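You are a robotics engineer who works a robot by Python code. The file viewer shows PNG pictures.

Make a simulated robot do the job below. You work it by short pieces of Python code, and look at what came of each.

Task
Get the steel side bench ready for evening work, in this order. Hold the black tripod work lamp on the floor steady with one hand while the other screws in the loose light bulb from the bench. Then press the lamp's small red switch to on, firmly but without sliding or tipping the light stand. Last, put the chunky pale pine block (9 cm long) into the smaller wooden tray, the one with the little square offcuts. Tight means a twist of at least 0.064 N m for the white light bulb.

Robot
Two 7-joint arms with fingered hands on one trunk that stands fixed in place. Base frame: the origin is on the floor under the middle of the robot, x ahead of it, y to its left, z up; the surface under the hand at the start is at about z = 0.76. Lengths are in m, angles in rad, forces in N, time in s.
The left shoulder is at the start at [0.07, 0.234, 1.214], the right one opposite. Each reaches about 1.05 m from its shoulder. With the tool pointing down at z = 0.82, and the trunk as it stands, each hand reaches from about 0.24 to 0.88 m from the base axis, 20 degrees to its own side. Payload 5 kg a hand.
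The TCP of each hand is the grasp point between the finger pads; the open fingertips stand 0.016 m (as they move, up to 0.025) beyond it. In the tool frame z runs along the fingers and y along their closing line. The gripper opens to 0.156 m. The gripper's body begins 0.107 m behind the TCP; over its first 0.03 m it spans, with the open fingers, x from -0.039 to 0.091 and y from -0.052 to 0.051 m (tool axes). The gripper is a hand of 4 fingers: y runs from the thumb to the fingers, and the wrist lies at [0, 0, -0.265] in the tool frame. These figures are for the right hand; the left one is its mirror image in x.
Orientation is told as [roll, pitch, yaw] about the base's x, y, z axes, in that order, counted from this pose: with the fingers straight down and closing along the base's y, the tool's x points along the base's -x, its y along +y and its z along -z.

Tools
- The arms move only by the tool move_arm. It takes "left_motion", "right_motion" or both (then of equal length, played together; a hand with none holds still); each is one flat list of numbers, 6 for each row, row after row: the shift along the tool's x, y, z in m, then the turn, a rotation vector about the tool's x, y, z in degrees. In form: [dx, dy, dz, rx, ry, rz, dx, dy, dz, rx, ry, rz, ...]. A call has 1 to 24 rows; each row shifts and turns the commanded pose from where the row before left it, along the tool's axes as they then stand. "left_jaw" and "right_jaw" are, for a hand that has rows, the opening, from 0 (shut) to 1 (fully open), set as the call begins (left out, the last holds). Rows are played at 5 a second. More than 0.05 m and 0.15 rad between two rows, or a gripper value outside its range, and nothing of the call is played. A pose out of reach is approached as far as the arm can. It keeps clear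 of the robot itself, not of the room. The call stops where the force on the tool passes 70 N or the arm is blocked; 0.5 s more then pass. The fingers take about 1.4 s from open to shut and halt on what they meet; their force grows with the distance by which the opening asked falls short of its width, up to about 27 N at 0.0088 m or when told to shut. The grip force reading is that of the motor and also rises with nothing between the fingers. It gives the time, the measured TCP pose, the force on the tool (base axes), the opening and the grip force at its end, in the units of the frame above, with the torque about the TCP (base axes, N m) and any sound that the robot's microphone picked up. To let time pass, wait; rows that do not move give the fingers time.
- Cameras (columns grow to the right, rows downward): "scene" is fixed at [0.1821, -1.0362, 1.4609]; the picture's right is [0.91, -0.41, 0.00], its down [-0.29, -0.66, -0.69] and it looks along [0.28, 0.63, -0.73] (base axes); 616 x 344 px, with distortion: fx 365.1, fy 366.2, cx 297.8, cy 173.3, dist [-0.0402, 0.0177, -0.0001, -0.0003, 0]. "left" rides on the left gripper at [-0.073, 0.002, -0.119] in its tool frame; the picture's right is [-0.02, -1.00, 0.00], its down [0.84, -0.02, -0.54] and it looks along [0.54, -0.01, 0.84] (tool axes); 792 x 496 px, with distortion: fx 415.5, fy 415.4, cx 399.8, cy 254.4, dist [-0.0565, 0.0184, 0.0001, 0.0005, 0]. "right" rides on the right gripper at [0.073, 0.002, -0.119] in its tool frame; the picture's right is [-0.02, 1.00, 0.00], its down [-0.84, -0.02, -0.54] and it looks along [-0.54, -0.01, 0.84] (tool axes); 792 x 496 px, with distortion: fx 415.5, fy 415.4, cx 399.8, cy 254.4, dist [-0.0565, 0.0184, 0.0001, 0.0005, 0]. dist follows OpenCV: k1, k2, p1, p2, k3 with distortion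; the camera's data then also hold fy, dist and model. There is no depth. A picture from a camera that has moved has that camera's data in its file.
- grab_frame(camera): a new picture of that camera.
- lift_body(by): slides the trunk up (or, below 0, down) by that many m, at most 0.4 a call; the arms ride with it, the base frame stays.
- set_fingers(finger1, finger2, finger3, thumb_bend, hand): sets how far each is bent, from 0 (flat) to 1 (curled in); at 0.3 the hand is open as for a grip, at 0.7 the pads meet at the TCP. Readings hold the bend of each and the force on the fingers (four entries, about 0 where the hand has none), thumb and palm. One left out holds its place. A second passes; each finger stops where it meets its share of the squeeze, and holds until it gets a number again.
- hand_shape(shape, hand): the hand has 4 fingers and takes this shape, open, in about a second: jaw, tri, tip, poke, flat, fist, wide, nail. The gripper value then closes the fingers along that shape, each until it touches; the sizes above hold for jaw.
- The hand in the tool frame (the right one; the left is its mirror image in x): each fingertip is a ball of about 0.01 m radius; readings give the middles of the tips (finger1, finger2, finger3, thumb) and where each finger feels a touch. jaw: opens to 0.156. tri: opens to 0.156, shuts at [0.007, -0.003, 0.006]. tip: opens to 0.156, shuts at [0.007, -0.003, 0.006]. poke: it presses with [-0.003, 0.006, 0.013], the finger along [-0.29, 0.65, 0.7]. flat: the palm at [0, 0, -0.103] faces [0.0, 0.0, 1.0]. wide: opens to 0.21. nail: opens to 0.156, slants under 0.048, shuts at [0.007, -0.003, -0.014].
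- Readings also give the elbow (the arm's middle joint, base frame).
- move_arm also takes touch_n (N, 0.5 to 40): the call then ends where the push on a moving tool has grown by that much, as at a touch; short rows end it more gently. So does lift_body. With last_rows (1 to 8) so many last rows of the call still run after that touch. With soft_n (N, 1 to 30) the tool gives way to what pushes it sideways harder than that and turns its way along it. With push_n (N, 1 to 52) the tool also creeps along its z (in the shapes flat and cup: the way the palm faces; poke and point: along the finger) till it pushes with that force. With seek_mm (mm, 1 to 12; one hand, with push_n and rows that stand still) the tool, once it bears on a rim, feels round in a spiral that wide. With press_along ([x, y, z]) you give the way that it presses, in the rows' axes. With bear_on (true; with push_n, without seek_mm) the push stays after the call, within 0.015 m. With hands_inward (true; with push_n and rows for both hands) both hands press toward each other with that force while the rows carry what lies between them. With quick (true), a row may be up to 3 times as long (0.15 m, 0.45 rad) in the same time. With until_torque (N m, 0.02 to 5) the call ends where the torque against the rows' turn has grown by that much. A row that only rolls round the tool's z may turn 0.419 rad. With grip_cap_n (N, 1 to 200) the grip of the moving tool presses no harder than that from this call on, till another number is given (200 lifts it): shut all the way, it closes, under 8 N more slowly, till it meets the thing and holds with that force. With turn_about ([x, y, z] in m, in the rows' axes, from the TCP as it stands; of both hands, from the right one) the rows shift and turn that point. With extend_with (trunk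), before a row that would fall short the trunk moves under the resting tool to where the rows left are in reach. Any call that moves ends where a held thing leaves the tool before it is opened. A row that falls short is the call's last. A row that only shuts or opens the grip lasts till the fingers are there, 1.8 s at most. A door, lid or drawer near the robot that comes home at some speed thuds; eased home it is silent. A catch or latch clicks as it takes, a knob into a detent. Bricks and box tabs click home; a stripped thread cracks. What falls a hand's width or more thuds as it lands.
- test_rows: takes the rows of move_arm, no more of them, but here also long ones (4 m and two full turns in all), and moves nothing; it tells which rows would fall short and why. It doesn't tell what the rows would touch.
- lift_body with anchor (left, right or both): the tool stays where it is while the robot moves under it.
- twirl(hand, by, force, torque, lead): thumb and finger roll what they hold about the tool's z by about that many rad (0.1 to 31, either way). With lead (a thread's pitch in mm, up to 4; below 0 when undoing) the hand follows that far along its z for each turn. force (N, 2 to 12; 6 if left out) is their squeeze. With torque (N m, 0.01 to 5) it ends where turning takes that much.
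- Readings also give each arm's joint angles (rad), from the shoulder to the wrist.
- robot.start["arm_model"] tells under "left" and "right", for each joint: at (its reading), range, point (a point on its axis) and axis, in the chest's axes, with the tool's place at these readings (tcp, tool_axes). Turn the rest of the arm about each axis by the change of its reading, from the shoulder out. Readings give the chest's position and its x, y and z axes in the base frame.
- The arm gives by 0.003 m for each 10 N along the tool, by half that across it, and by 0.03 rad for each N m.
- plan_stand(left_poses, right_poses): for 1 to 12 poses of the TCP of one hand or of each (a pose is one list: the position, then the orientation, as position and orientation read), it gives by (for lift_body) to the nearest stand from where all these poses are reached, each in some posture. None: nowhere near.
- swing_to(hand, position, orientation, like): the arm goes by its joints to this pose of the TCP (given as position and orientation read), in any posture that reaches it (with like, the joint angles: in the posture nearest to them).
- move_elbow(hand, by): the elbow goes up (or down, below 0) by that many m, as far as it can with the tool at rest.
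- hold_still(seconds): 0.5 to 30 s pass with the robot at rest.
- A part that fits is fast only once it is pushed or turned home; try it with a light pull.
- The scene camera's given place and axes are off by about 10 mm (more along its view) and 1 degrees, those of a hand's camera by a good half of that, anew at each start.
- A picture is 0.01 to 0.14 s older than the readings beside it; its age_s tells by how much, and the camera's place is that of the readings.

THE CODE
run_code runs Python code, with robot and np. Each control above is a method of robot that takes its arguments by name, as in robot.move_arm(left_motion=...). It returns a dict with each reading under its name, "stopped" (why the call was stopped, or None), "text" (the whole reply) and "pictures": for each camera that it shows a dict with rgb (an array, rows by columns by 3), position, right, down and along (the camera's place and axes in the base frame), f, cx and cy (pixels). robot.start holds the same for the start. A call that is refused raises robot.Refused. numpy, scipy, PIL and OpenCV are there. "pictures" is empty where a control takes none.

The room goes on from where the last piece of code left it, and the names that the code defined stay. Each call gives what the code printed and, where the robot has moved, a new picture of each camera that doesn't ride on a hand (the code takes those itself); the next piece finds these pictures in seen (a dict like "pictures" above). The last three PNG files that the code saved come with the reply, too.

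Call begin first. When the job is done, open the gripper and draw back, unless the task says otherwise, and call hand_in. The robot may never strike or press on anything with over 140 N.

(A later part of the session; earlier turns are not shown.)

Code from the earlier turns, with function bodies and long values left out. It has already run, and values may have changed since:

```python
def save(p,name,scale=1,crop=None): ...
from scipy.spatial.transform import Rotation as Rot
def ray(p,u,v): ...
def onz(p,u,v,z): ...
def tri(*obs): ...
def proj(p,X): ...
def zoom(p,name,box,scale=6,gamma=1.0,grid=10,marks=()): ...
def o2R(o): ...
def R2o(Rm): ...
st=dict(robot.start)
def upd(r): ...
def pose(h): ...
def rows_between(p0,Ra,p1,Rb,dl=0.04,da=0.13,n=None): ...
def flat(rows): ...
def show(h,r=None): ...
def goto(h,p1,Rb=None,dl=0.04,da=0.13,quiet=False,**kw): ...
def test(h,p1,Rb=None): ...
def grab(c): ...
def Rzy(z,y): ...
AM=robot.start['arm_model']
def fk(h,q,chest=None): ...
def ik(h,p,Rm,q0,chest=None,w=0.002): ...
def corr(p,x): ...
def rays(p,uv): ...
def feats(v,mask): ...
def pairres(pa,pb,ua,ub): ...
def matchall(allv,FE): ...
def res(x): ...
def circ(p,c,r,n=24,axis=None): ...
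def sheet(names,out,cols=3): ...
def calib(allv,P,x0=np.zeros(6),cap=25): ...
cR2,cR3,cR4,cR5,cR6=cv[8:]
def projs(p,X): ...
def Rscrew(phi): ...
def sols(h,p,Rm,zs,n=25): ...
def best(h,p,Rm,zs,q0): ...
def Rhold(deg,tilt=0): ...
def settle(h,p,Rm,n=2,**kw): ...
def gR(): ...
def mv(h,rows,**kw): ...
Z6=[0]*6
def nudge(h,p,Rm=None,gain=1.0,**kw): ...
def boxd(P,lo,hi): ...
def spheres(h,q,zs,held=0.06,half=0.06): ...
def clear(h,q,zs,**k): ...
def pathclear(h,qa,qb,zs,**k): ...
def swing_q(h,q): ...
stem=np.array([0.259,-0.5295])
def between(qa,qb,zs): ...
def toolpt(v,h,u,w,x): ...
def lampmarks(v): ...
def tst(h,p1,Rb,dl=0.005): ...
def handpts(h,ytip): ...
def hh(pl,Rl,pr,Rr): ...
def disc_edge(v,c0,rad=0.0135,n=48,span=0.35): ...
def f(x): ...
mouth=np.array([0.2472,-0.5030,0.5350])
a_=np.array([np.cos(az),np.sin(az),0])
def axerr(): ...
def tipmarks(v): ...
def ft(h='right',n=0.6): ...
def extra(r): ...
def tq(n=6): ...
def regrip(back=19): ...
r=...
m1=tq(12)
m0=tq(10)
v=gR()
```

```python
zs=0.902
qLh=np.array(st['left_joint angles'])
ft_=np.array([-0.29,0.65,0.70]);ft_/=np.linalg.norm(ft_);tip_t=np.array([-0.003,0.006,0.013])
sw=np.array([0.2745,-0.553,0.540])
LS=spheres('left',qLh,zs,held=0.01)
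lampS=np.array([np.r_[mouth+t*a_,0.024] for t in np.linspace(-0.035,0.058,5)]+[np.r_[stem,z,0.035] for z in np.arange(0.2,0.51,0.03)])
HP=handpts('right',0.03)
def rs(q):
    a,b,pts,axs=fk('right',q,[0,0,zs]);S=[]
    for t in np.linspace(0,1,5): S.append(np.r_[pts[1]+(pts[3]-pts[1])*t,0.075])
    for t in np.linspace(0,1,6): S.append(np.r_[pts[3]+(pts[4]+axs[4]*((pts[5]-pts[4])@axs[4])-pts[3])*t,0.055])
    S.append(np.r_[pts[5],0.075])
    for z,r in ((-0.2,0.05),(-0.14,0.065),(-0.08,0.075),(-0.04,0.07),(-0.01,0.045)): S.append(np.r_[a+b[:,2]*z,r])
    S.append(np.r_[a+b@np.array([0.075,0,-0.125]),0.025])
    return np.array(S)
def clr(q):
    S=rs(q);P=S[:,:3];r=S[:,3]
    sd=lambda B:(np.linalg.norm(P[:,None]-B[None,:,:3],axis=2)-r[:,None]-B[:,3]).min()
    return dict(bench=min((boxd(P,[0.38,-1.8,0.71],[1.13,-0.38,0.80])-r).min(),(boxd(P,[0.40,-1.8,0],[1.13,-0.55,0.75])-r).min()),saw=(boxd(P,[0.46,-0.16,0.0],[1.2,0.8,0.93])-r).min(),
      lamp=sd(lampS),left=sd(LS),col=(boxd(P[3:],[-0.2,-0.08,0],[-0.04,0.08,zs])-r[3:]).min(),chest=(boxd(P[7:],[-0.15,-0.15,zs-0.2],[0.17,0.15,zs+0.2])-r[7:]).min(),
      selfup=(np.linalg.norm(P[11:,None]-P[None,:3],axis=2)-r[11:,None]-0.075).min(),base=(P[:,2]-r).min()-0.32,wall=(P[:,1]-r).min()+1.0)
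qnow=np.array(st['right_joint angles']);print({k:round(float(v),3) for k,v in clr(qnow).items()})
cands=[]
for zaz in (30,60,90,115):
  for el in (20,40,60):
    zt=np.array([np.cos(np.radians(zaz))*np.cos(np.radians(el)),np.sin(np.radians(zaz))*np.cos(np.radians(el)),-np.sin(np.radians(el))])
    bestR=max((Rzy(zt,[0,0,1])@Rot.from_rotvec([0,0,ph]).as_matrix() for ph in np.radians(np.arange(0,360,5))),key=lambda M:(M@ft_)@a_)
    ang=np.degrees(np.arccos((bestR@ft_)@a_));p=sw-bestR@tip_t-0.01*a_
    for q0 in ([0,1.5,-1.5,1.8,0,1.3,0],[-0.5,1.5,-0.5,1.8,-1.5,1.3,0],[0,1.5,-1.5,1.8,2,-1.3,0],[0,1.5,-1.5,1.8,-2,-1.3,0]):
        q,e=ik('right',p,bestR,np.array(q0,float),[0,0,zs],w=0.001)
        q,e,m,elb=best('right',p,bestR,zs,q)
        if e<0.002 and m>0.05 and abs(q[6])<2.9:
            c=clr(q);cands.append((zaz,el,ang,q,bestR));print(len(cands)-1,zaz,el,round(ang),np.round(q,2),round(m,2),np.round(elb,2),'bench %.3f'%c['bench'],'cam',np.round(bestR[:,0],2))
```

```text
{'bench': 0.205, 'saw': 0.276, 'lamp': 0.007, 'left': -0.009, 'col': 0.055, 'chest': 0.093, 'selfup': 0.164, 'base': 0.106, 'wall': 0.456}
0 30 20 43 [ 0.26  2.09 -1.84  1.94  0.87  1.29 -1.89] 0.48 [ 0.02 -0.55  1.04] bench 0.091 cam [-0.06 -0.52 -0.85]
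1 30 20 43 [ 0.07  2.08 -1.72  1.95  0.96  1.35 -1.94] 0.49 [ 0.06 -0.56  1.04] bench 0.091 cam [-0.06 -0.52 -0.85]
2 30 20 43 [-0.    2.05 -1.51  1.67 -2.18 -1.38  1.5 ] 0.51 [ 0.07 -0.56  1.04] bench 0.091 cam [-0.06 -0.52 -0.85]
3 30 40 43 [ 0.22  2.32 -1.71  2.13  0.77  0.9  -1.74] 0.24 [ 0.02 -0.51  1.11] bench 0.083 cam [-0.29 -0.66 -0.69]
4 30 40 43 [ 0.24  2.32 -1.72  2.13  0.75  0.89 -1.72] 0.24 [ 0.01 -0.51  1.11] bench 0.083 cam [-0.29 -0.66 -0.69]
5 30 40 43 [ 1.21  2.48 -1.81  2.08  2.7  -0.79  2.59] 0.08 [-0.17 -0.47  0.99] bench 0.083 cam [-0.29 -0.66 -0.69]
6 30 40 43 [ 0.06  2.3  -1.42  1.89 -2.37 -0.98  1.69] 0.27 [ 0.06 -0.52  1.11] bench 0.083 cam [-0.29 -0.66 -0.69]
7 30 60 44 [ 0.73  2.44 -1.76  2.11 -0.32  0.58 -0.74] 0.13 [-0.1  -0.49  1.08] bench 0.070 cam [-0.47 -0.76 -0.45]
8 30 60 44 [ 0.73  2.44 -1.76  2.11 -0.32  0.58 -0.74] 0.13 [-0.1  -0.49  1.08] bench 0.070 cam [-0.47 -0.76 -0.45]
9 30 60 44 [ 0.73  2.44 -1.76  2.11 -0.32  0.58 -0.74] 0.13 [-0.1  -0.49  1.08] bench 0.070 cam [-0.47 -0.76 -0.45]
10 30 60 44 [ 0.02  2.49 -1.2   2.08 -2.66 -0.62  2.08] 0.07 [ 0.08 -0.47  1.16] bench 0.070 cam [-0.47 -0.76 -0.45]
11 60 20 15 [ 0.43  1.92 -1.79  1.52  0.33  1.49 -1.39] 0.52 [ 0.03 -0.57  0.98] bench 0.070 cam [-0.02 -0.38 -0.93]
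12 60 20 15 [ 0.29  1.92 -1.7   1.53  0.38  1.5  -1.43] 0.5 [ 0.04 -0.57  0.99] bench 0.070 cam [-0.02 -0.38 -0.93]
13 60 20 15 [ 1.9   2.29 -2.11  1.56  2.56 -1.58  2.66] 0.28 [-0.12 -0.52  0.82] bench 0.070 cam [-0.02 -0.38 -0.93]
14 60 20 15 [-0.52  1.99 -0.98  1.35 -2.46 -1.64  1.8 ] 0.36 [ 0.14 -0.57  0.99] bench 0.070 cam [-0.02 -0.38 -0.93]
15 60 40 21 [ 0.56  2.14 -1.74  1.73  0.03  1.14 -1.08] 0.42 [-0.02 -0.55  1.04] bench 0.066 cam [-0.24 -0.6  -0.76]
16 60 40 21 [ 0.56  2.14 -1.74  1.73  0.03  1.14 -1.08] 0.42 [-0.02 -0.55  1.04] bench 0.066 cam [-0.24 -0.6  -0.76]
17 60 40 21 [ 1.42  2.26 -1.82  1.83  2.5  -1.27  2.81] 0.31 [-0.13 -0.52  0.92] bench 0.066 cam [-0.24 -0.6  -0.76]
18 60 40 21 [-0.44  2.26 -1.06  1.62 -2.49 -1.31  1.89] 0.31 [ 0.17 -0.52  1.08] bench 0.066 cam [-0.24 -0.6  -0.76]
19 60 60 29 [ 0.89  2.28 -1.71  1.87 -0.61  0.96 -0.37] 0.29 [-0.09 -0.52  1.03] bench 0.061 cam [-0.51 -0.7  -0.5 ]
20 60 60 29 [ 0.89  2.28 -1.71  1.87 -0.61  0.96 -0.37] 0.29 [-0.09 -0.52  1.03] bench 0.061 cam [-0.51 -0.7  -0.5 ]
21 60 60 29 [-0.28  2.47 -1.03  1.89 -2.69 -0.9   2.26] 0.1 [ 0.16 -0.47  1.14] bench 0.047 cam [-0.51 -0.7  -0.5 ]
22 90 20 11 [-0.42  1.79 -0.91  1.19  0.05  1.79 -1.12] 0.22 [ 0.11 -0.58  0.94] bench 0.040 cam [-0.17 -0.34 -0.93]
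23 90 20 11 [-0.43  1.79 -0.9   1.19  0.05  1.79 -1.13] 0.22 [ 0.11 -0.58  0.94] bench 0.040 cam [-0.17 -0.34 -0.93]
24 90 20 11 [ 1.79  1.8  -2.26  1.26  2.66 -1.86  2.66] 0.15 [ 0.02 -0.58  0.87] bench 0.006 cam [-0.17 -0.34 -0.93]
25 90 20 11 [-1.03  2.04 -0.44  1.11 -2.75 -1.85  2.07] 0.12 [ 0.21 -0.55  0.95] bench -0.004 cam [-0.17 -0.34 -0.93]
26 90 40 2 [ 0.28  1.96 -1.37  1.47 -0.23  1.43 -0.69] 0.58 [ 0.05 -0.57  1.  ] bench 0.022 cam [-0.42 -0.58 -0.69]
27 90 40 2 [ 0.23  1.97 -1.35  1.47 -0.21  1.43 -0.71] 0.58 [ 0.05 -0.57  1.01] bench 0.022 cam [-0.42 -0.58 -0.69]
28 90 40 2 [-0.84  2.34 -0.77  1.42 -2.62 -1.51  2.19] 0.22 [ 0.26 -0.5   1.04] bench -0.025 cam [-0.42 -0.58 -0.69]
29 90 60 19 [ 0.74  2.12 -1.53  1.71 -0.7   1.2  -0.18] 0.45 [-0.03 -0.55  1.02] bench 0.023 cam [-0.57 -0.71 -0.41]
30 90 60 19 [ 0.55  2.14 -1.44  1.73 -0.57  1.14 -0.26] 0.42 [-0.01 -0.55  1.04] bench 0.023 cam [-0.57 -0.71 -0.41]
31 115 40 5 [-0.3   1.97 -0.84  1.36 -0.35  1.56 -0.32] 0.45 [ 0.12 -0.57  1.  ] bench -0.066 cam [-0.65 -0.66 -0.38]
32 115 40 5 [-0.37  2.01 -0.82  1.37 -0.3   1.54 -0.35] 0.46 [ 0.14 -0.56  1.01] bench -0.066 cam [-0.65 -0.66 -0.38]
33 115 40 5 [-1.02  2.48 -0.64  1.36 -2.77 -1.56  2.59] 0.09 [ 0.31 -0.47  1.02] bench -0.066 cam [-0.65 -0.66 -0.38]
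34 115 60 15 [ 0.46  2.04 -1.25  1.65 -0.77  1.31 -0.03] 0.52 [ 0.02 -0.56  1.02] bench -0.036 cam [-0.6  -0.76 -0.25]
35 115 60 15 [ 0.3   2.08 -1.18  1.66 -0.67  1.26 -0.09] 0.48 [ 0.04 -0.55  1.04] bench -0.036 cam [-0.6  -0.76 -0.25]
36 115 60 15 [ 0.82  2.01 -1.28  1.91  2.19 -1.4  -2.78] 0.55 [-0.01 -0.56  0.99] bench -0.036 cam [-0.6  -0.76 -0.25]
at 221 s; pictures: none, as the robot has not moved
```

```python
import time
zaz,el=70,38
zt=np.array([np.cos(np.radians(zaz))*np.cos(np.radians(el)),np.sin(np.radians(zaz))*np.cos(np.radians(el)),-np.sin(np.radians(el))])
RP=max((Rzy(zt,[0,0,1])@Rot.from_rotvec([0,0,ph]).as_matrix() for ph in np.radians(np.arange(0,360,5))),key=lambda M:(M@ft_)@a_)
print(RP@ft_,RP)
ppre=sw-RP@tip_t-0.09*RP[:,2]+[-0.02,0,0.0]
qG,e,m,elb=best('right',ppre,RP,zs,cands[15][3]);print(ppre,qG,e,m,{k:round(float(v),3) for k,v in clr(qG).items()})
rgR=np.array(AM['right']['range']);lo=rgR[:,0]+0.06;hi=rgR[:,1]-0.06
def ok(q):
    c=clr(q);d=np.linalg.norm((q-qnow)[:6]);k=min(1,d/0.5)
    return c['lamp']>0.003+0.035*k and c['left']>-0.012+0.04*k and min(c['bench'],c['saw'])>0.04 and min(c['col'],c['chest'],c['selfup'],c['base'],c['wall'])>0.03
def edge(a,b):
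    n=int(np.abs(b-a).max()/0.06)+1
    return all(ok(a+(b-a)*t) for t in np.linspace(0,1,n+1)[1:][::-1])
def rrt(qa,qb,tmax=25,seed=0):
    rng=np.random.default_rng(seed);T=[[(qa,None)],[(qb,None)]];t0=time.time();side=0
    W=np.array([1,1,1,1,0.6,0.6,0.2])
    def ext(tr,q):
        i=int(np.argmin([np.linalg.norm((n[0]-q)*W) for n in tr]));d=q-tr[i][0];L=np.abs(d).max();qn=q if L<0.4 else tr[i][0]+d*0.4/L
        if edge(tr[i][0],qn): tr.append((qn,i));return 2 if L<0.4 else 1
        return 0
    while time.time()-t0<tmax:
        q=rng.uniform(lo,hi);q[6]=rng.uniform(-2.6,-0.3)
        if ext(T[side],q):
            r=1
            while r==1: r=ext(T[1-side],T[side][-1][0])
            if r==2:
                def back(tr):
                    o=[];i=len(tr)-1
                    while i is not None: o.append(tr[i][0]);i=tr[i][1]
                    return o
                return back(T[0])[::-1]+back(T[1])[1:]
        side=1-side
def short(path,n=120,seed=1):
    rng=np.random.default_rng(seed)
    for _ in range(n):
        if len(path)<3: break
        i,j=sorted(rng.choice(len(path)-1,2,replace=False));a=path[i]+(path[i+1]-path[i])*rng.random();b=path[j]+(path[j+1]-path[j])*rng.random()
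        if edge(a,b): path=path[:i+1]+[a,b]+path[j+1:]
    out=[path[0]];i=0
    while i<len(path)-1:
        j=next(j for j in range(len(path)-1,i,-1) if j==i+1 or edge(path[i],path[j]));out.append(path[j]);i=j
    return out
print('direct',edge(qnow,qG))
path=rrt(qnow,qG)
if path:
    path=short(path,60)
    for qa,qb in zip(path,path[1:]):
        print('seg',np.round(qb,2))
        for t in np.linspace(0,1,int(np.abs(qb-qa).max()/0.3)+2)[1:]:
            q=qa+(qb-qa)*t;a,b,pts,_=fk('right',q,[0,0,zs]);c=clr(q);print('  ',np.round(a,2),np.round(b[:,2],2),np.round(pts[3],2),np.round(pts[5],2),sorted((round(float(v),3),k) for k,v in c.items())[:2])
```

```text
[-0.3239  0.9327 -0.1589] [[-0.2917 -0.9178  0.2695]
 [-0.5465  0.3911  0.7405]
 [-0.785   0.0687 -0.6157]]
[ 0.2314 -0.6333  0.6006] [ 0.5638  2.1295 -1.7149  1.4793 -0.076   1.4776 -0.9726] 1.822421105821245e-09 0.4361611693467933 {'bench': 0.105, 'saw': 0.322, 'lamp': 0.065, 'left': 0.146, 'col': 0.329, 'chest': 0.451, 'selfup': 0.326, 'base': 0.235, 'wall': 0.096}
direct False
at 221 s; pictures: none, as the robot has not moved
```

```python
print(ok(qnow),ok(qG))
for j in range(7):
    for s_ in(-1,1):
        q=qnow.copy();q[j]+=0.1*s_;c=clr(q);print(j,s_,ok(q),round(c['lamp'],3),round(c['left'],3),np.round(fk('right',q,[0,0,zs])[0],3))
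lo=np.maximum(rgR[:,0]+0.06,[-1.2,0.4,-2.0,1.2,-2.6,-2,-2.6]);hi=np.minimum(rgR[:,1]-0.06,[0.8,2.3,0.2,2.6,0.4,1.6,-0.3])
t0=time.time();path=rrt(qnow,qG,40,3);print(time.time()-t0,path is not None)
def showpath(path):
    for qa,qb in zip(path,path[1:]):
        print('seg',np.round(qb,2))
        for t in np.linspace(0,1,int(np.abs(qb-qa).max()/0.3)+2)[1:]:
            q=qa+(qb-qa)*t;a,b,pts,_=fk('right',q,[0,0,zs]);c=clr(q);print('  ',np.round(a,2),np.round(b[:,2],2),np.round(pts[3],2),np.round(pts[5],2),sorted((round(float(v),3),k) for k,v in c.items())[:2])
if path: path=short(path,60);showpath(path)
```

```text
True True
0 -1 False 0.031 0.015 [ 0.151 -0.394  0.526]
0 1 False -0.001 -0.022 [ 0.224 -0.394  0.549]
1 -1 False 0.022 -0.012 [ 0.174 -0.385  0.528]
1 1 False -0.005 -0.005 [ 0.202 -0.402  0.544]
2 -1 False 0.042 -0.007 [ 0.167 -0.367  0.519]
2 1 False -0.021 -0.002 [ 0.207 -0.42   0.555]
3 -1 False 0.009 -0.003 [ 0.173 -0.406  0.511]
3 1 True 0.016 -0.002 [ 0.201 -0.384  0.562]
4 -1 False 0.018 -0.006 [ 0.195 -0.382  0.556]
4 1 False 0.005 -0.008 [ 0.179 -0.405  0.515]
5 -1 True 0.013 0.009 [ 0.169 -0.403  0.552]
5 1 False 0.012 -0.027 [ 0.205 -0.383  0.519]
6 -1 True 0.007 -0.009 [ 0.188 -0.394  0.536]
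6 1 True 0.007 -0.009 [ 0.188 -0.394  0.536]
40.00635242462158 False
at 221 s; pictures: none, as the robot has not moved
```

```python
pHold,RHold=pose('left');vA=gR()
mv('left',[Z6]*3,left_jaw=0.0,grip_cap_n=5)
mv('left',[Z6]*6,left_jaw=0.42);print(st['left_finger forces'])
vB=gR();Lrel=grab('left')
mv('left',[[0,0,-0.01,0,0,0]]*6,touch_n=3)
goto('left',[0.285,-0.36,0.41],Rhold(83,6),dl=0.02,da=0.04)
goto('left',[0.275,-0.25,0.42],Rhold(86,5),dl=0.02,da=0.04)
print(st['left_joint angles']);qLp=np.array(st['left_joint angles'])
zoom(vA,'/tmp/z/0.bmp',(330,80,480,230),4,0.6,10);zoom(vB,'/tmp/z/1.bmp',(330,80,480,230),4,0.6,10);sheet(['/tmp/z/0.bmp','/tmp/z/1.bmp'],'a.png',2)
print([{k:round(float(v),2) for k,v in clear('left',qLp,z,held=0.01).items()} for z in (1.33,1.2,1.1,1.0,0.93)])
print([{k:round(float(v),2) for k,v in clear('right',qnow,z,held=0.01).items()} for z in (1.33,1.2,1.1,1.0,0.93)])
```

```text
left t 222.4 p [ 0.2579 -0.5233  0.3971] o [-0.02   1.329  1.389] F [1.0, 0.9, 2.2] M [0.09, 0.01, -0.05] w 0.0248 g 5.6 elb [0.2734, 0.1278, 0.6319] stop None
left t 224.7 p [ 0.2579 -0.5237  0.3969] o [-0.02   1.332  1.393] F [0.2, 1.0, -0.3] M [0.01, -0.01, 0.01] w 0.0649 g 0.0 elb [0.2717, 0.1235, 0.6301] stop None
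[0.0, 0.0, 0.1, 0.1, 0.0, 0.1]
left t 227.6 p [ 0.2677 -0.4668  0.411 ] o [-0.02   1.332  1.393] F [0.1, 0.1, -0.3] M [-0.04, -0.05, 0.02] w 0.0649 g 0.0 elb [0.2841, 0.1896, 0.6223] stop None
left t 229.3 p [ 0.2846 -0.3594  0.4104] o [-0.009  1.465  1.438] F [-0.3, 0.2, -0.7] M [0.01, -0.03, 0.01] w 0.0654 g 0.1 elb [0.2877, 0.2917, 0.6308] stop None
left t 230.9 p [ 0.2742 -0.2512  0.4221] o [0.027 1.487 1.533] F [-0.7, -0.4, 0.3] M [0.01, -0.01, -0.01] w 0.0654 g 0.1 elb [0.2486, 0.3945, 0.6444] stop None
[0.642, 0.555, -1.904, 1.84, 0.621, 0.321, -1.693]
[{'bench': 0.14, 'bin': 0.26, 'saw': 0.09, 'lamp': 0.34, 'col': 0.2, 'chest': 0.13}, {'bench': 0.13, 'bin': 0.18, 'saw': 0.09, 'lamp': 0.26, 'col': 0.2, 'chest': 0.13}, {'bench': 0.15, 'bin': 0.15, 'saw': 0.09, 'lamp': 0.23, 'col': 0.2, 'chest': 0.13}, {'bench': 0.21, 'bin': 0.15, 'saw': 0.09, 'lamp': 0.22, 'col': 0.2, 'chest': 0.13}, {'bench': 0.26, 'bin': 0.15, 'saw': 0.09, 'lamp': 0.22, 'col': 0.2, 'chest': 0.13}]
[{'bench': 0.2, 'bin': 0.42, 'saw': 0.29, 'lamp': 0.37, 'col': 0.05, 'chest': 0.09}, {'bench': 0.15, 'bin': 0.33, 'saw': 0.29, 'lamp': 0.25, 'col': 0.05, 'chest': 0.09}, {'bench': 0.15, 'bin': 0.27, 'saw': 0.29, 'lamp': 0.17, 'col': 0.05, 'chest': 0.09}, {'bench': 0.16, 'bin': 0.25, 'saw': 0.29, 'lamp': 0.1, 'col': 0.05, 'chest': 0.09}, {'bench': 0.19, 'bin': 0.25, 'saw': 0.29, 'lamp': 0.09, 'col': 0.05, 'chest': 0.09}]
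at 231 s; pictures: scene, a.png
```

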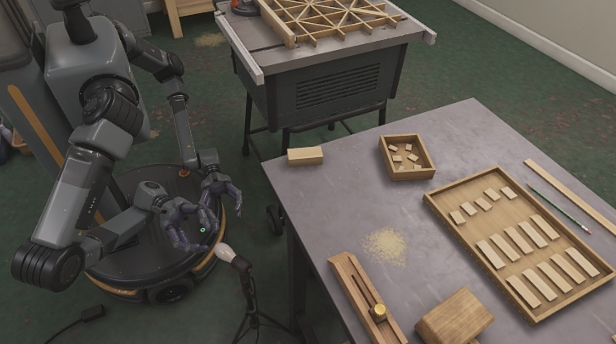

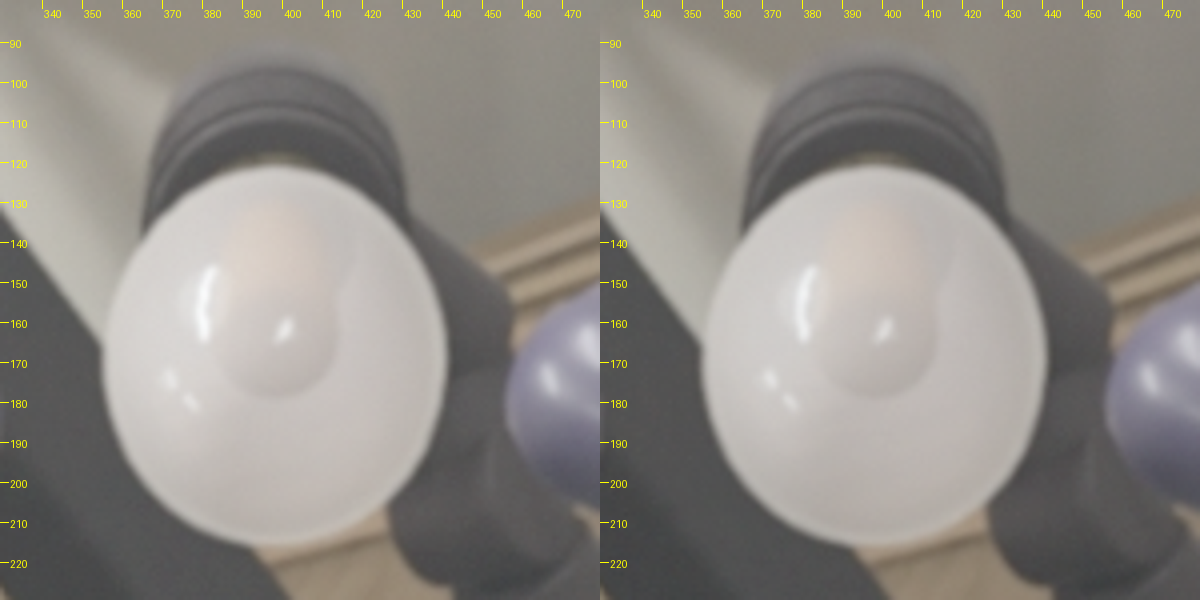

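```python
r=upd(robot.lift_body(by=0.33));print(st['chest position'],r['stopped'])
zs=st['chest position'][2];qnow=np.array(st['right_joint angles']);LS=spheres('left',np.array(st['left_joint angles']),zs,held=0.01)
print({k:round(float(v),3) for k,v in clr(qnow).items()},{k:round(float(v),3) for k,v in clr(qG).items()})
def ok(q):
    c=clr(q);d=np.linalg.norm((q-qnow)[:6]);k=min(1,d/0.5)
    return c['lamp']>0.08 and c['left']>0.0+0.03*k and min(c['bench'],c['saw'])>0.06 and min(c['col'],c['chest'],c['selfup'],c['base'],c['wall'])>0.03
print(ok(qnow),ok(qG),edge(qnow,qG))
lo=np.maximum(rgR[:,0]+0.06,[-1.2,0.2,-2.2,0.8,-2.7,-2,-2.6]);hi=np.minimum(rgR[:,1]-0.06,[1.0,2.4,0.5,2.6,0.6,1.7,-0.3])
t0=time.time();path=rrt(qnow,qG,40,3);print(time.time()-t0,path is not None)
if path: path=short(path,80);showpath(path)
```

```text
[-0.0007, -0.0004, 1.23] None
{'bench': 0.153, 'saw': 0.276, 'lamp': 0.253, 'left': 0.063, 'col': 0.054, 'chest': 0.092, 'selfup': 0.163, 'base': 0.435, 'wall': 0.456} {'bench': 0.151, 'saw': 0.423, 'lamp': 0.346, 'left': 0.317, 'col': 0.329, 'chest': 0.451, 'selfup': 0.326, 'base': 0.563, 'wall': 0.096}
True True False
0.21233391761779785 True
seg [-0.92  0.96 -0.79  2.09 -1.22 -1.79 -1.89]
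   [ 0.19 -0.37  0.75] [ 0.63 -0.71 -0.31] [-0.09 -0.51  1.08] [ 0.02 -0.18  0.83] [(0.031, 'left'), (0.045, 'col')]
seg [-0.63  1.38 -1.27  1.91 -0.66 -0.97 -1.8 ]
   [ 0.16 -0.36  0.65] [ 0.62 -0.52 -0.59] [-0.05 -0.53  1.09] [ 0.   -0.22  0.81] [(0.06, 'left'), (0.073, 'col')]
   [ 0.1  -0.38  0.58] [ 0.45 -0.38 -0.81] [-0.01 -0.56  1.11] [-0.02 -0.28  0.79] [(0.084, 'lamp'), (0.127, 'col')]
   [ 0.02 -0.44  0.54] [ 0.2  -0.31 -0.93] [ 0.02 -0.57  1.15] [-0.04 -0.36  0.78] [(0.121, 'lamp'), (0.18, 'base')]
seg [ 0.4   2.08 -1.73  1.5  -0.14  1.15 -1.06]
   [ 0.03 -0.47  0.52] [ 0.12 -0.22 -0.97] [ 0.04 -0.58  1.17] [ 0.   -0.42  0.78] [(0.097, 'lamp'), (0.163, 'base')]
   [ 0.05 -0.51  0.52] [ 0.04 -0.13 -0.99] [ 0.06 -0.58  1.19] [ 0.04 -0.48  0.78] [(0.083, 'lamp'), (0.163, 'base')]
   [ 0.08 -0.55  0.53] [-0.03 -0.04 -1.  ] [ 0.07 -0.59  1.22] [ 0.08 -0.54  0.8 ] [(0.082, 'lamp'), (0.179, 'base')]
   [ 0.1  -0.59  0.57] [-0.08  0.06 -1.  ] [ 0.07 -0.59  1.25] [ 0.12 -0.6   0.83] [(0.089, 'lamp'), (0.187, 'bench')]
   [ 0.12 -0.62  0.61] [-0.09  0.17 -0.98] [ 0.07 -0.58  1.28] [ 0.15 -0.66  0.87] [(0.107, 'lamp'), (0.17, 'bench')]
   [ 0.15 -0.64  0.67] [-0.05  0.3  -0.95] [ 0.06 -0.58  1.31] [ 0.16 -0.72  0.92] [(0.146, 'lamp'), (0.155, 'bench')]
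   [ 0.17 -0.65  0.74] [ 0.02  0.42 -0.91] [ 0.04 -0.57  1.34] [ 0.16 -0.77  0.98] [(0.141, 'bench'), (0.159, 'wall')]
   [ 0.18 -0.66  0.82] [ 0.14  0.55 -0.83] [ 0.01 -0.56  1.36] [ 0.14 -0.81  1.04] [(0.116, 'wall'), (0.144, 'bench')]
seg [ 0.56  2.13 -1.71  1.48 -0.08  1.48 -0.97]
   [ 0.21 -0.65  0.87] [ 0.21  0.65 -0.73] [-0.01 -0.55  1.36] [ 0.15 -0.82  1.07] [(0.106, 'wall'), (0.137, 'bench')]
   [ 0.23 -0.63  0.93] [ 0.27  0.74 -0.62] [-0.02 -0.55  1.36] [ 0.16 -0.83  1.09] [(0.096, 'wall'), (0.151, 'bench')]
at 235 s; pictures: scene
```

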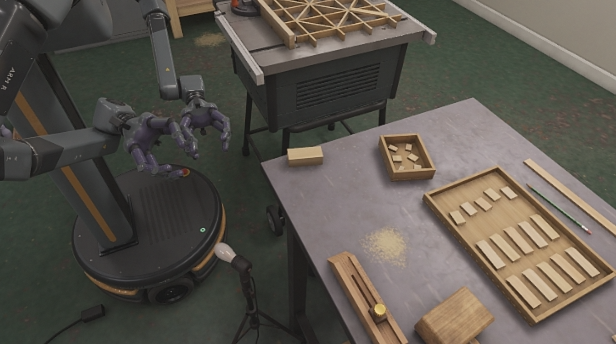

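```python
r=upd(robot.lift_body(by=0.08));print(st['chest position'],r['stopped'])
wps=[path[1],(path[1]+path[2])/2,path[2]]+[path[2]+(path[3]-path[2])*t for t in (0.28,0.62,1.0)]+[path[4]]
for q in wps:
    r=swing_q('right',q)
    if r['stopped'] or np.abs(np.array(st['right_joint angles'])-q).max()>0.25: print('deviation');break
r=upd(robot.hand_shape(shape='poke',hand='right'));print(st['right_fingertips'],st['right_bend'],st['right_grip_width'])
v=gR();zoom(v,'a.png',(0,0,792,496),1.5,0.7,50)
```

```text
[0.0005, -0.0004, 1.3102] None
[-0.92  0.96 -0.79  2.09 -1.22 -1.79 -1.89] [-0.925  0.955 -0.782  2.075 -1.227 -1.782 -1.892] [ 0.1897 -0.3703  0.8307] 0.1 None
[-0.78  1.17 -1.03  2.   -0.94 -1.38 -1.84] [-0.796  1.168 -1.011  2.    -0.949 -1.381 -1.845] [ 0.1349 -0.3653  0.6931] 0.0 None
[-0.63  1.38 -1.27  1.91 -0.66 -0.97 -1.8 ] [-0.635  1.377 -1.264  1.911 -0.663 -0.977 -1.796] [ 0.0157 -0.4399  0.6187] 0.0 None
[-0.34  1.58 -1.4   1.8  -0.52 -0.38 -1.59] [-0.557  1.58  -1.183  1.798 -0.538 -0.38  -1.566] [ 0.0606 -0.5202  0.6019] 0.0 None
[ 0.01  1.82 -1.55  1.66 -0.34  0.34 -1.34] [-0.007  1.808 -1.539  1.651 -0.337  0.346 -1.337] [ 0.1214 -0.6155  0.6917] 0.0 None
[ 0.4   2.08 -1.73  1.5  -0.14  1.15 -1.06] [ 0.387  2.093 -1.721  1.508 -0.131  1.157 -1.058] [ 0.1789 -0.6661  0.9102] 0.0 None
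[ 0.56  2.13 -1.71  1.48 -0.08  1.48 -0.97] [ 0.543  2.129 -1.703  1.478 -0.068  1.48  -0.977] [ 0.2327 -0.6339  1.0097] 0.1 None
[[0.0213, 0.0108, -0.0358], [-0.0211, 0.0121, -0.038], [-0.0217, -0.0122, -0.0362], [0.0011, 0.0032, 0.0065]] [0.8, 0.81, 0.8, 0.3] 0.0
at 250 s; pictures: scene, a.png
```

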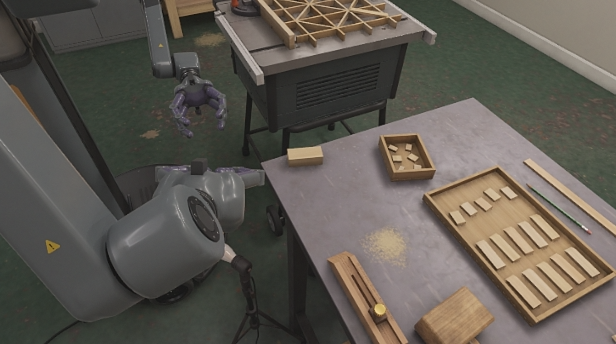

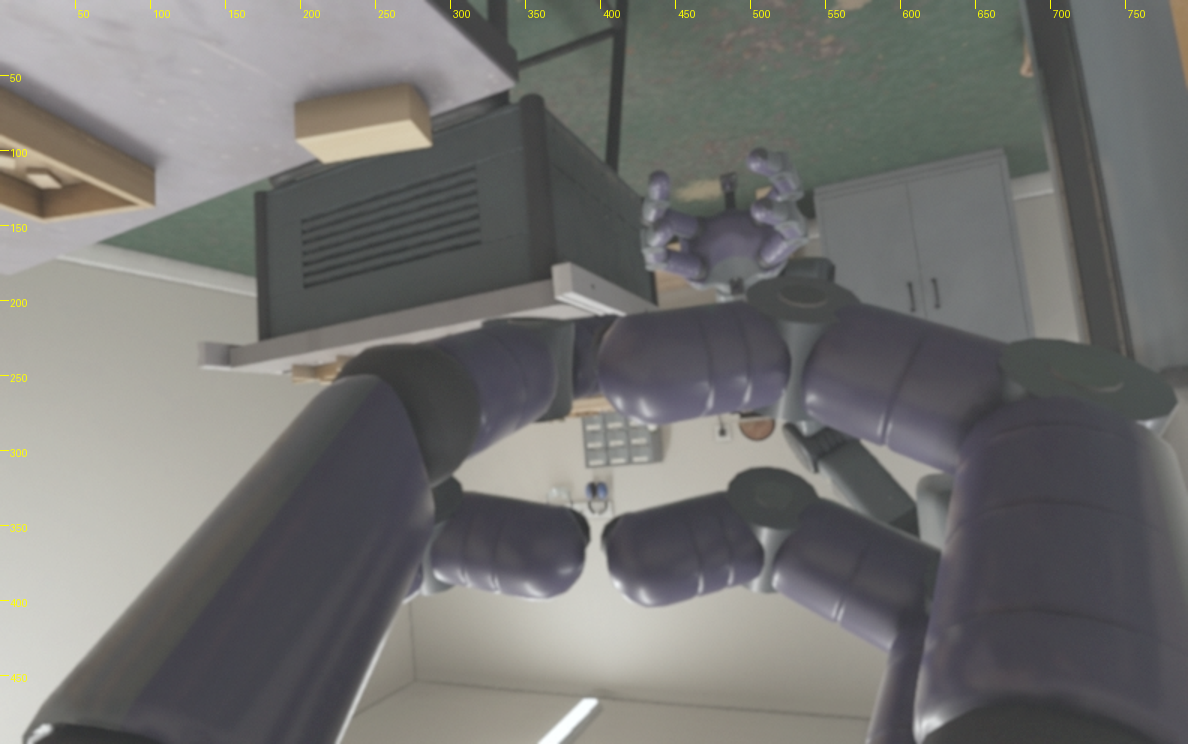

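```python
r=upd(robot.set_fingers(finger1=0.36,hand='right'));print(st['right_fingertips'],st['right_shape'])
r=upd(robot.lift_body(by=-0.28));print(st['chest position'],r['stopped']);show('right')
upd(robot.hold_still(seconds=0.5));S1=gR()
r=upd(robot.lift_body(by=0.902-st['chest position'][2]));print(st['chest position'],r['stopped']);show('right');show('left')
upd(robot.hold_still(seconds=0.7));S2=gR()
zoom(S2,'a.png',(0,0,792,496),1.5,0.7,50,[proj(S2,sw)])
u,w=proj(S2,sw);zoom(S2,'b.png',(int(u)-60,max(0,int(w)-60),int(u)+60,int(w)+60),8,0.6,10,[proj(S2,sw)])
```

```text
[[0.0218, 0.0188, -0.0331], [-0.022, 0.0144, -0.0389], [-0.0218, -0.0126, -0.0389], [0.0004, -0.0007, 0.0061]] fingers
[0.0012, -0.0001, 1.0328] None
right t 255.1 p [ 0.2324 -0.6342  0.7297] o [ 0.114 -0.903  1.078] F [1.3, -1.0, -0.4] M [-0.02, 0.0, -0.01] w 0.0273 g 0.0 elb [-0.0189, -0.5496, 1.1644] stop None
[0.0003, -0.0008, 0.902] None
right t 257.8 p [ 0.2328 -0.6345  0.5997] o [ 0.118 -0.903  1.08 ] F [-0.1, 0.1, -0.1] M [-0.02, 0.02, 0.0] w 0.0299 g 0.1 elb [-0.0159, -0.5505, 1.0364] stop None
left t 257.8 p [ 0.2753 -0.2514  0.419 ] o [0.028 1.484 1.531] F [0.2, -0.5, -0.4] M [0.02, -0.02, 0.0] w 0.0654 g 0.1 elb [0.2548, 0.391, 0.648] stop None
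at 258 s; pictures: scene, a.png, b.png
```

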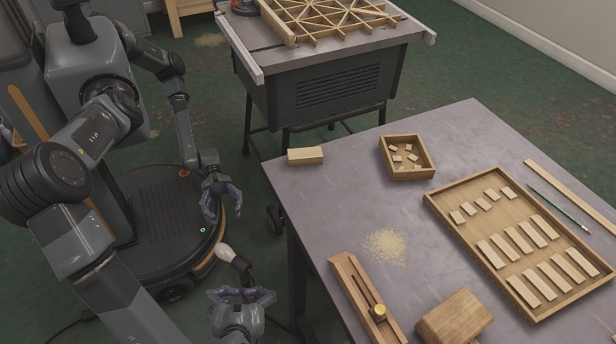

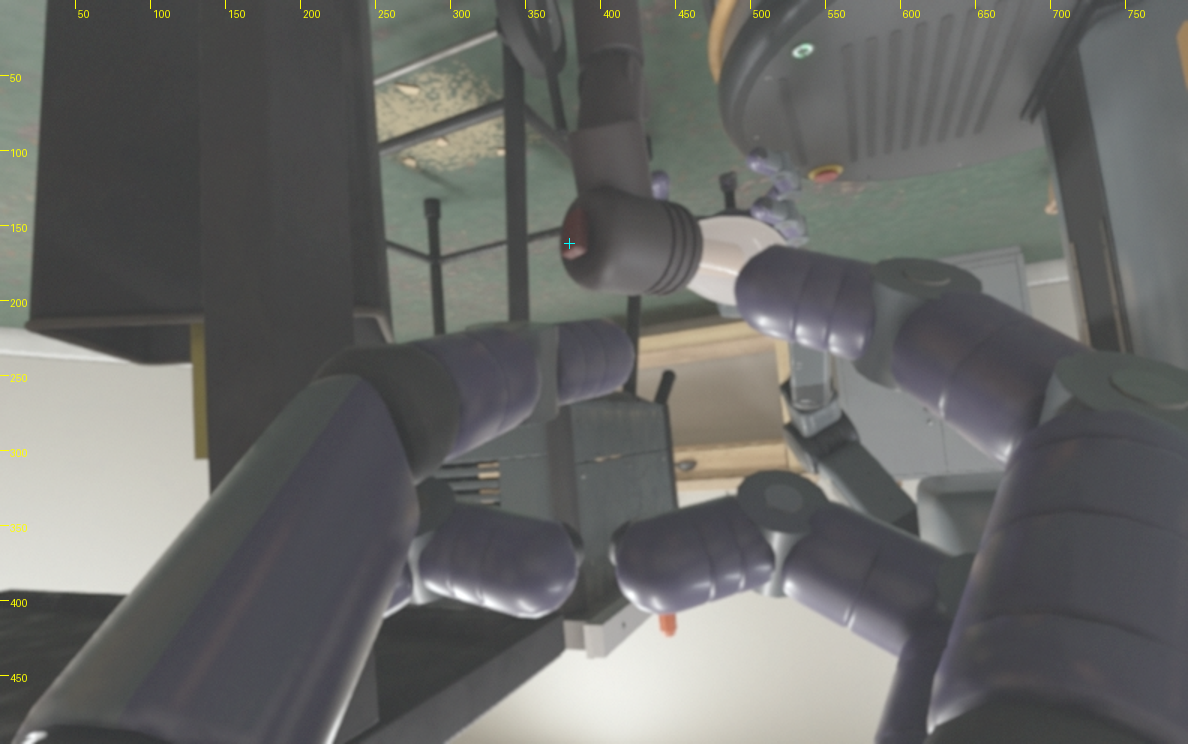

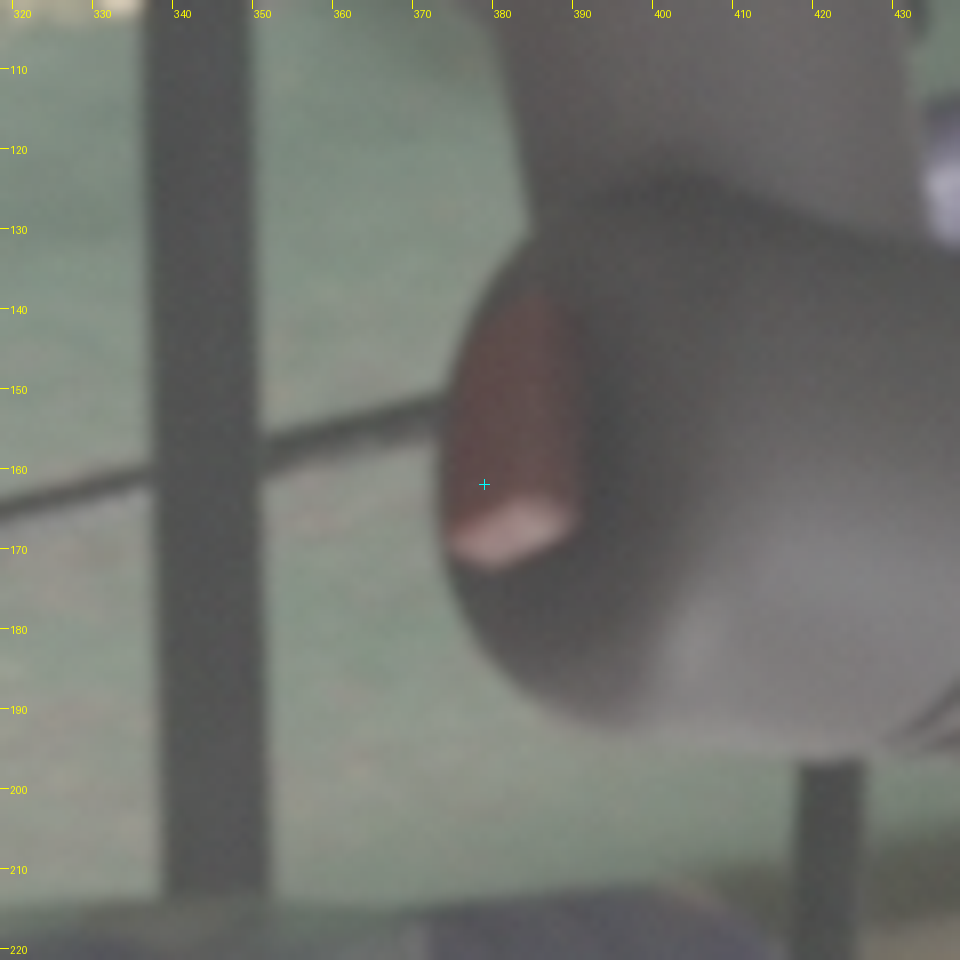

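```python
top,e=tri((S2,379,166.7),(cR6,332.5,247.2),(cR4,382,169.5));print(top,e,Rscrew(0).T@(top-mouth))
print(tri((S2,379,166.7),(cR6,332.5,247.2)))
print(st['right_fingertips'],st['right_bend'])
goto('left',[0.285,-0.36,0.41],Rhold(83,6),dl=0.02,da=0.04)
RH=Rhold(81,13);pH=np.array([0.2583,-0.5235,0.397])
goto('left',pH-0.06*RH[:,2],RH,dl=0.02,da=0.04)
print(tst('left',pH,RH))
nudge('left',pH-0.03*RH[:,2],RH,touch_n=3)
nudge('left',pH,RH,touch_n=3)
Lg=grab('left');print(st['left_joint angles'])
zoom(Lg,'/tmp/z/0.bmp',(280,80,540,340),3,0.6,10);zoom(Lrel,'/tmp/z/1.bmp',(280,80,540,340),3,0.6,10);sheet(['/tmp/z/0.bmp','/tmp/z/1.bmp'],'a.png',2)
```

```text
[ 0.2751 -0.5545  0.5432] [0.001, 0.0006, 0.0014] [0.0082 0.0001 0.0586]
(array([ 0.2746, -0.5539,  0.5428]), [0.0004, 0.0004])
[[0.0217, 0.0402, -0.0059], [-0.022, 0.0144, -0.0389], [-0.0218, -0.0126, -0.0389], [0.0004, -0.0007, 0.0061]] [0.57, 0.8, 0.81, 0.3]
left t 260.2 p [ 0.2857 -0.3618  0.4086] o [0.013 1.462 1.457] F [0.3, -0.4, -0.8] M [0.0, 0.02, -0.01] w 0.0654 g 0.0 elb [0.2873, 0.2869, 0.6298] stop None
left t 261.9 p [ 0.2669 -0.4637  0.4127] o [-0.031  1.348  1.382] F [1.1, -0.7, 1.2] M [0.01, -0.01, -0.02] w 0.0654 g 0.1 elb [0.2828, 0.1926, 0.6236] stop None
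(13, 'every row is in reach')
left t 264.3 p [ 0.2619 -0.4939  0.4033] o [0.005 1.343 1.418] F [-0.3, -0.6, 0.6] M [-0.01, 0.0, 0.04] w 0.0654 g 0.1 elb [0.2757, 0.1615, 0.6269] stop None
left t 266.9 p [ 0.2592 -0.5242  0.3959] o [0.005 1.345 1.426] F [0.5, 0.3, -0.2] M [-0.03, 0.0, 0.0] w 0.0654 g 0.1 elb [0.2744, 0.127, 0.6355] stop None
[0.691, -0.227, -1.951, 1.194, 0.93, 0.131, -1.719]
at 267 s; pictures: scene, a.png
```

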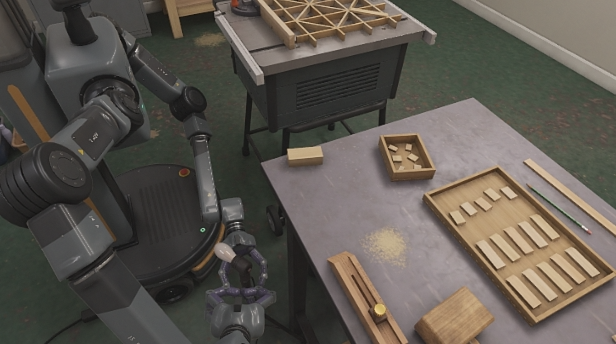

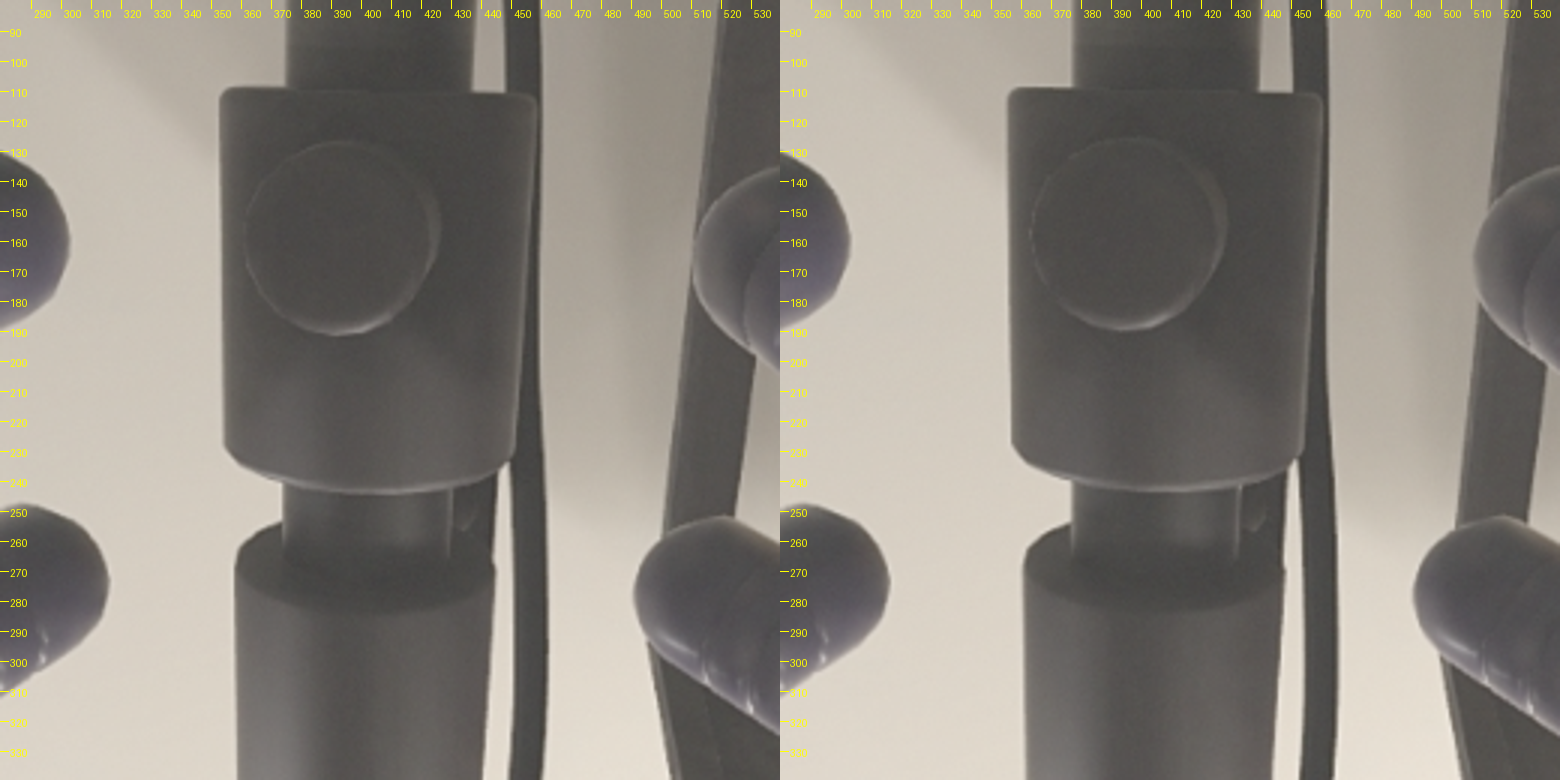

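```python
mv('left',[[0,0.0007,-0.0005,0,0,0]]+[Z6]*2,left_jaw=0.3)
mv('left',[Z6]*5,left_jaw=0.0,grip_cap_n=5)
mv('left',[Z6]*4,left_jaw=0.0,grip_cap_n=22);print(st['left_finger forces'],st['left_mean force'])
r=upd(robot.set_fingers(finger1=0.36,hand='right'));upd(robot.hold_still(seconds=1.0));print(st['right_fingertips'],st['right_bend'])
tipc=np.array([0.0007,0.0,0.0063])
cpt=np.array([0.2748,-0.5542,0.543])+[0,0,-0.0022]   # contact point on the rocker's upper end
def tcp_for(gap): return cpt-a_*(0.01+gap)-RP@tipc
goto('right',tcp_for(0.04),RP,dl=0.015)
nudge('right',tcp_for(0.012),RP,touch_n=2)
nudge('right',tcp_for(0.012),RP,0.7)
def tiperr():
    p,Rm=pose('right');t=p+Rm@np.array(st['right_fingertips'][3]);e=Rscrew(0).T@(t-cpt);print('  tip up %.4f side %.4f gap %.4f'%(e[0],e[1],e[2]-0.01),st['right_fingertips'][3],st['right_finger forces'])
tiperr()
v=gR();p,Rm=pose('right')
zoom(v,'a.png',(330,160,500,320),6,0.6,10,[proj(v,cpt)]+circ(v,p+Rm@tipc,0.01,16)+circ(v,p+Rm@tipc+0.012*a_,0.01,8))
```

```text
left t 268.3 p [ 0.2581 -0.5239  0.3954] o [0.005 1.345 1.426] F [-0.1, -0.9, 0.0] M [0.0, -0.02, -0.01] w 0.0474 g 0.1 elb [0.2731, 0.1237, 0.6361] stop None
left t 270.3 p [ 0.2579 -0.5242  0.3954] o [0.003 1.344 1.424] F [-0.2, -0.1, 0.5] M [0.03, 0.0, -0.02] w 0.0266 g 5.2 elb [0.2731, 0.1237, 0.6361] stop None
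left t 271.2 p [ 0.2583 -0.5234  0.3948] o [0.003 1.339 1.422] F [0.1, -3.4, 0.2] M [0.13, -0.07, -0.07] w 0.0263 g 22.1 elb [0.2748, 0.1237, 0.636] stop None
[20.2, 17.5, 17.2, 0.1, 20.8, 0.1] [-0.23, -2.46, -0.04]
[[0.0224, 0.0743, 0.0056], [-0.022, 0.0144, -0.0389], [-0.0218, -0.0126, -0.0389], [0.0004, -0.0007, 0.0061]] [0.36, 0.8, 0.81, 0.3]
right t 275.0 p [ 0.2963 -0.6027  0.5448] o [ 0.105 -0.905  1.079] F [0.5, 0.3, 0.6] M [-0.01, 0.01, 0.04] w 0.0636 g 0.0 elb [0.0087, -0.5665, 0.9957] stop None
right t 276.8 p [ 0.2846 -0.5784  0.5457] o [ 0.117 -0.898  1.077] F [0.2, 0.0, 0.0] M [-0.01, -0.01, -0.01] w 0.0636 g 0.1 elb [-0.0031, -0.5597, 1.0147] stop None
right t 277.7 p [ 0.2839 -0.5776  0.5449] o [ 0.105 -0.908  1.089] F [0.2, -0.4, -0.2] M [0.03, -0.01, 0.02] w 0.0636 g 0.1 elb [-0.0026, -0.5616, 1.0108] stop None
  tip up 0.0000 side -0.0006 gap 0.0124 [0.0004, -0.0007, 0.0061] [0.1, 0.0, 0.0, 0.1, 0.1, 0.0]
at 278 s; pictures: scene, a.png
```

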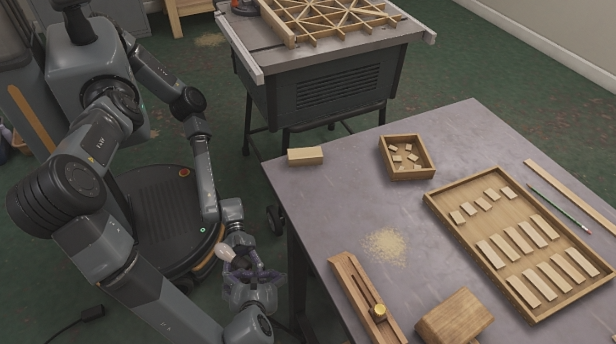

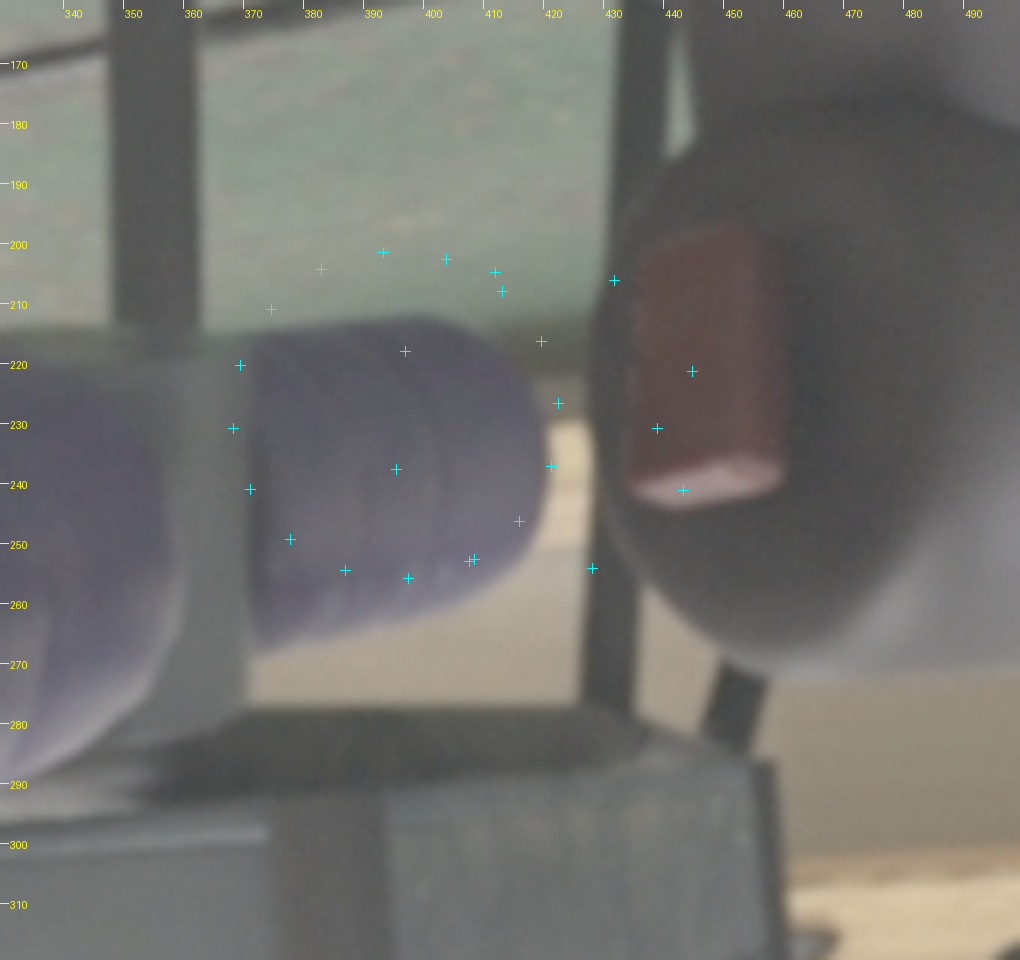

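```python
def wrow(h,d): return list(pose(h)[1].T@np.array(d))+[0,0,0]
side=Rscrew(0)[:,1]
mv('right',[wrow('right',np.array([0,0,-0.002])+0.0005*side+0.006*a_)]+[Z6]*3);tiperr()
v1=gR()
r=mv('right',[wrow('right',0.0008*a_)]*16,touch_n=4);tiperr();extra(r);print(st['left_ft_force'])
v2=gR()
zoom(v1,'/tmp/z/0.bmp',(330,160,500,320),4.5,0.6,10);zoom(v2,'/tmp/z/1.bmp',(330,160,500,320),4.5,0.6,10);sheet(['/tmp/z/0.bmp','/tmp/z/1.bmp'],'a.png',2)
```

```text
right t 278.6 p [ 0.2801 -0.5721  0.545 ] o [ 0.105 -0.905  1.09 ] F [0.0, 0.8, -0.8] M [-0.01, -0.02, 0.01] w 0.0636 g 0.1 elb [-0.0064, -0.5574, 1.0122] stop None
  tip up 0.0001 side 0.0001 gap 0.0057 [0.0004, -0.0007, 0.0061] [0.1, 0.0, 0.0, 0.1, 0.0, 0.1]
right t 282.1 p [ 0.274  -0.5633  0.544 ] o [ 0.103 -0.905  1.09 ] F [1.1, -4.2, -0.6] M [0.02, 0.02, -0.03] w 0.0641 g 1.3 elb [-0.0105, -0.5539, 1.0195] stop None
  tip up -0.0008 side 0.0004 gap -0.0050 [-0.0002, -0.0011, 0.0066] [0.0, 0.0, 0.0, 0.0, 3.0, 0.0]
    ["right joints allow a turn about the tool's z of: [4.712, -2.443]"]
[-1.7, -1.2, 0.3]
at 282 s; pictures: scene, a.png
```

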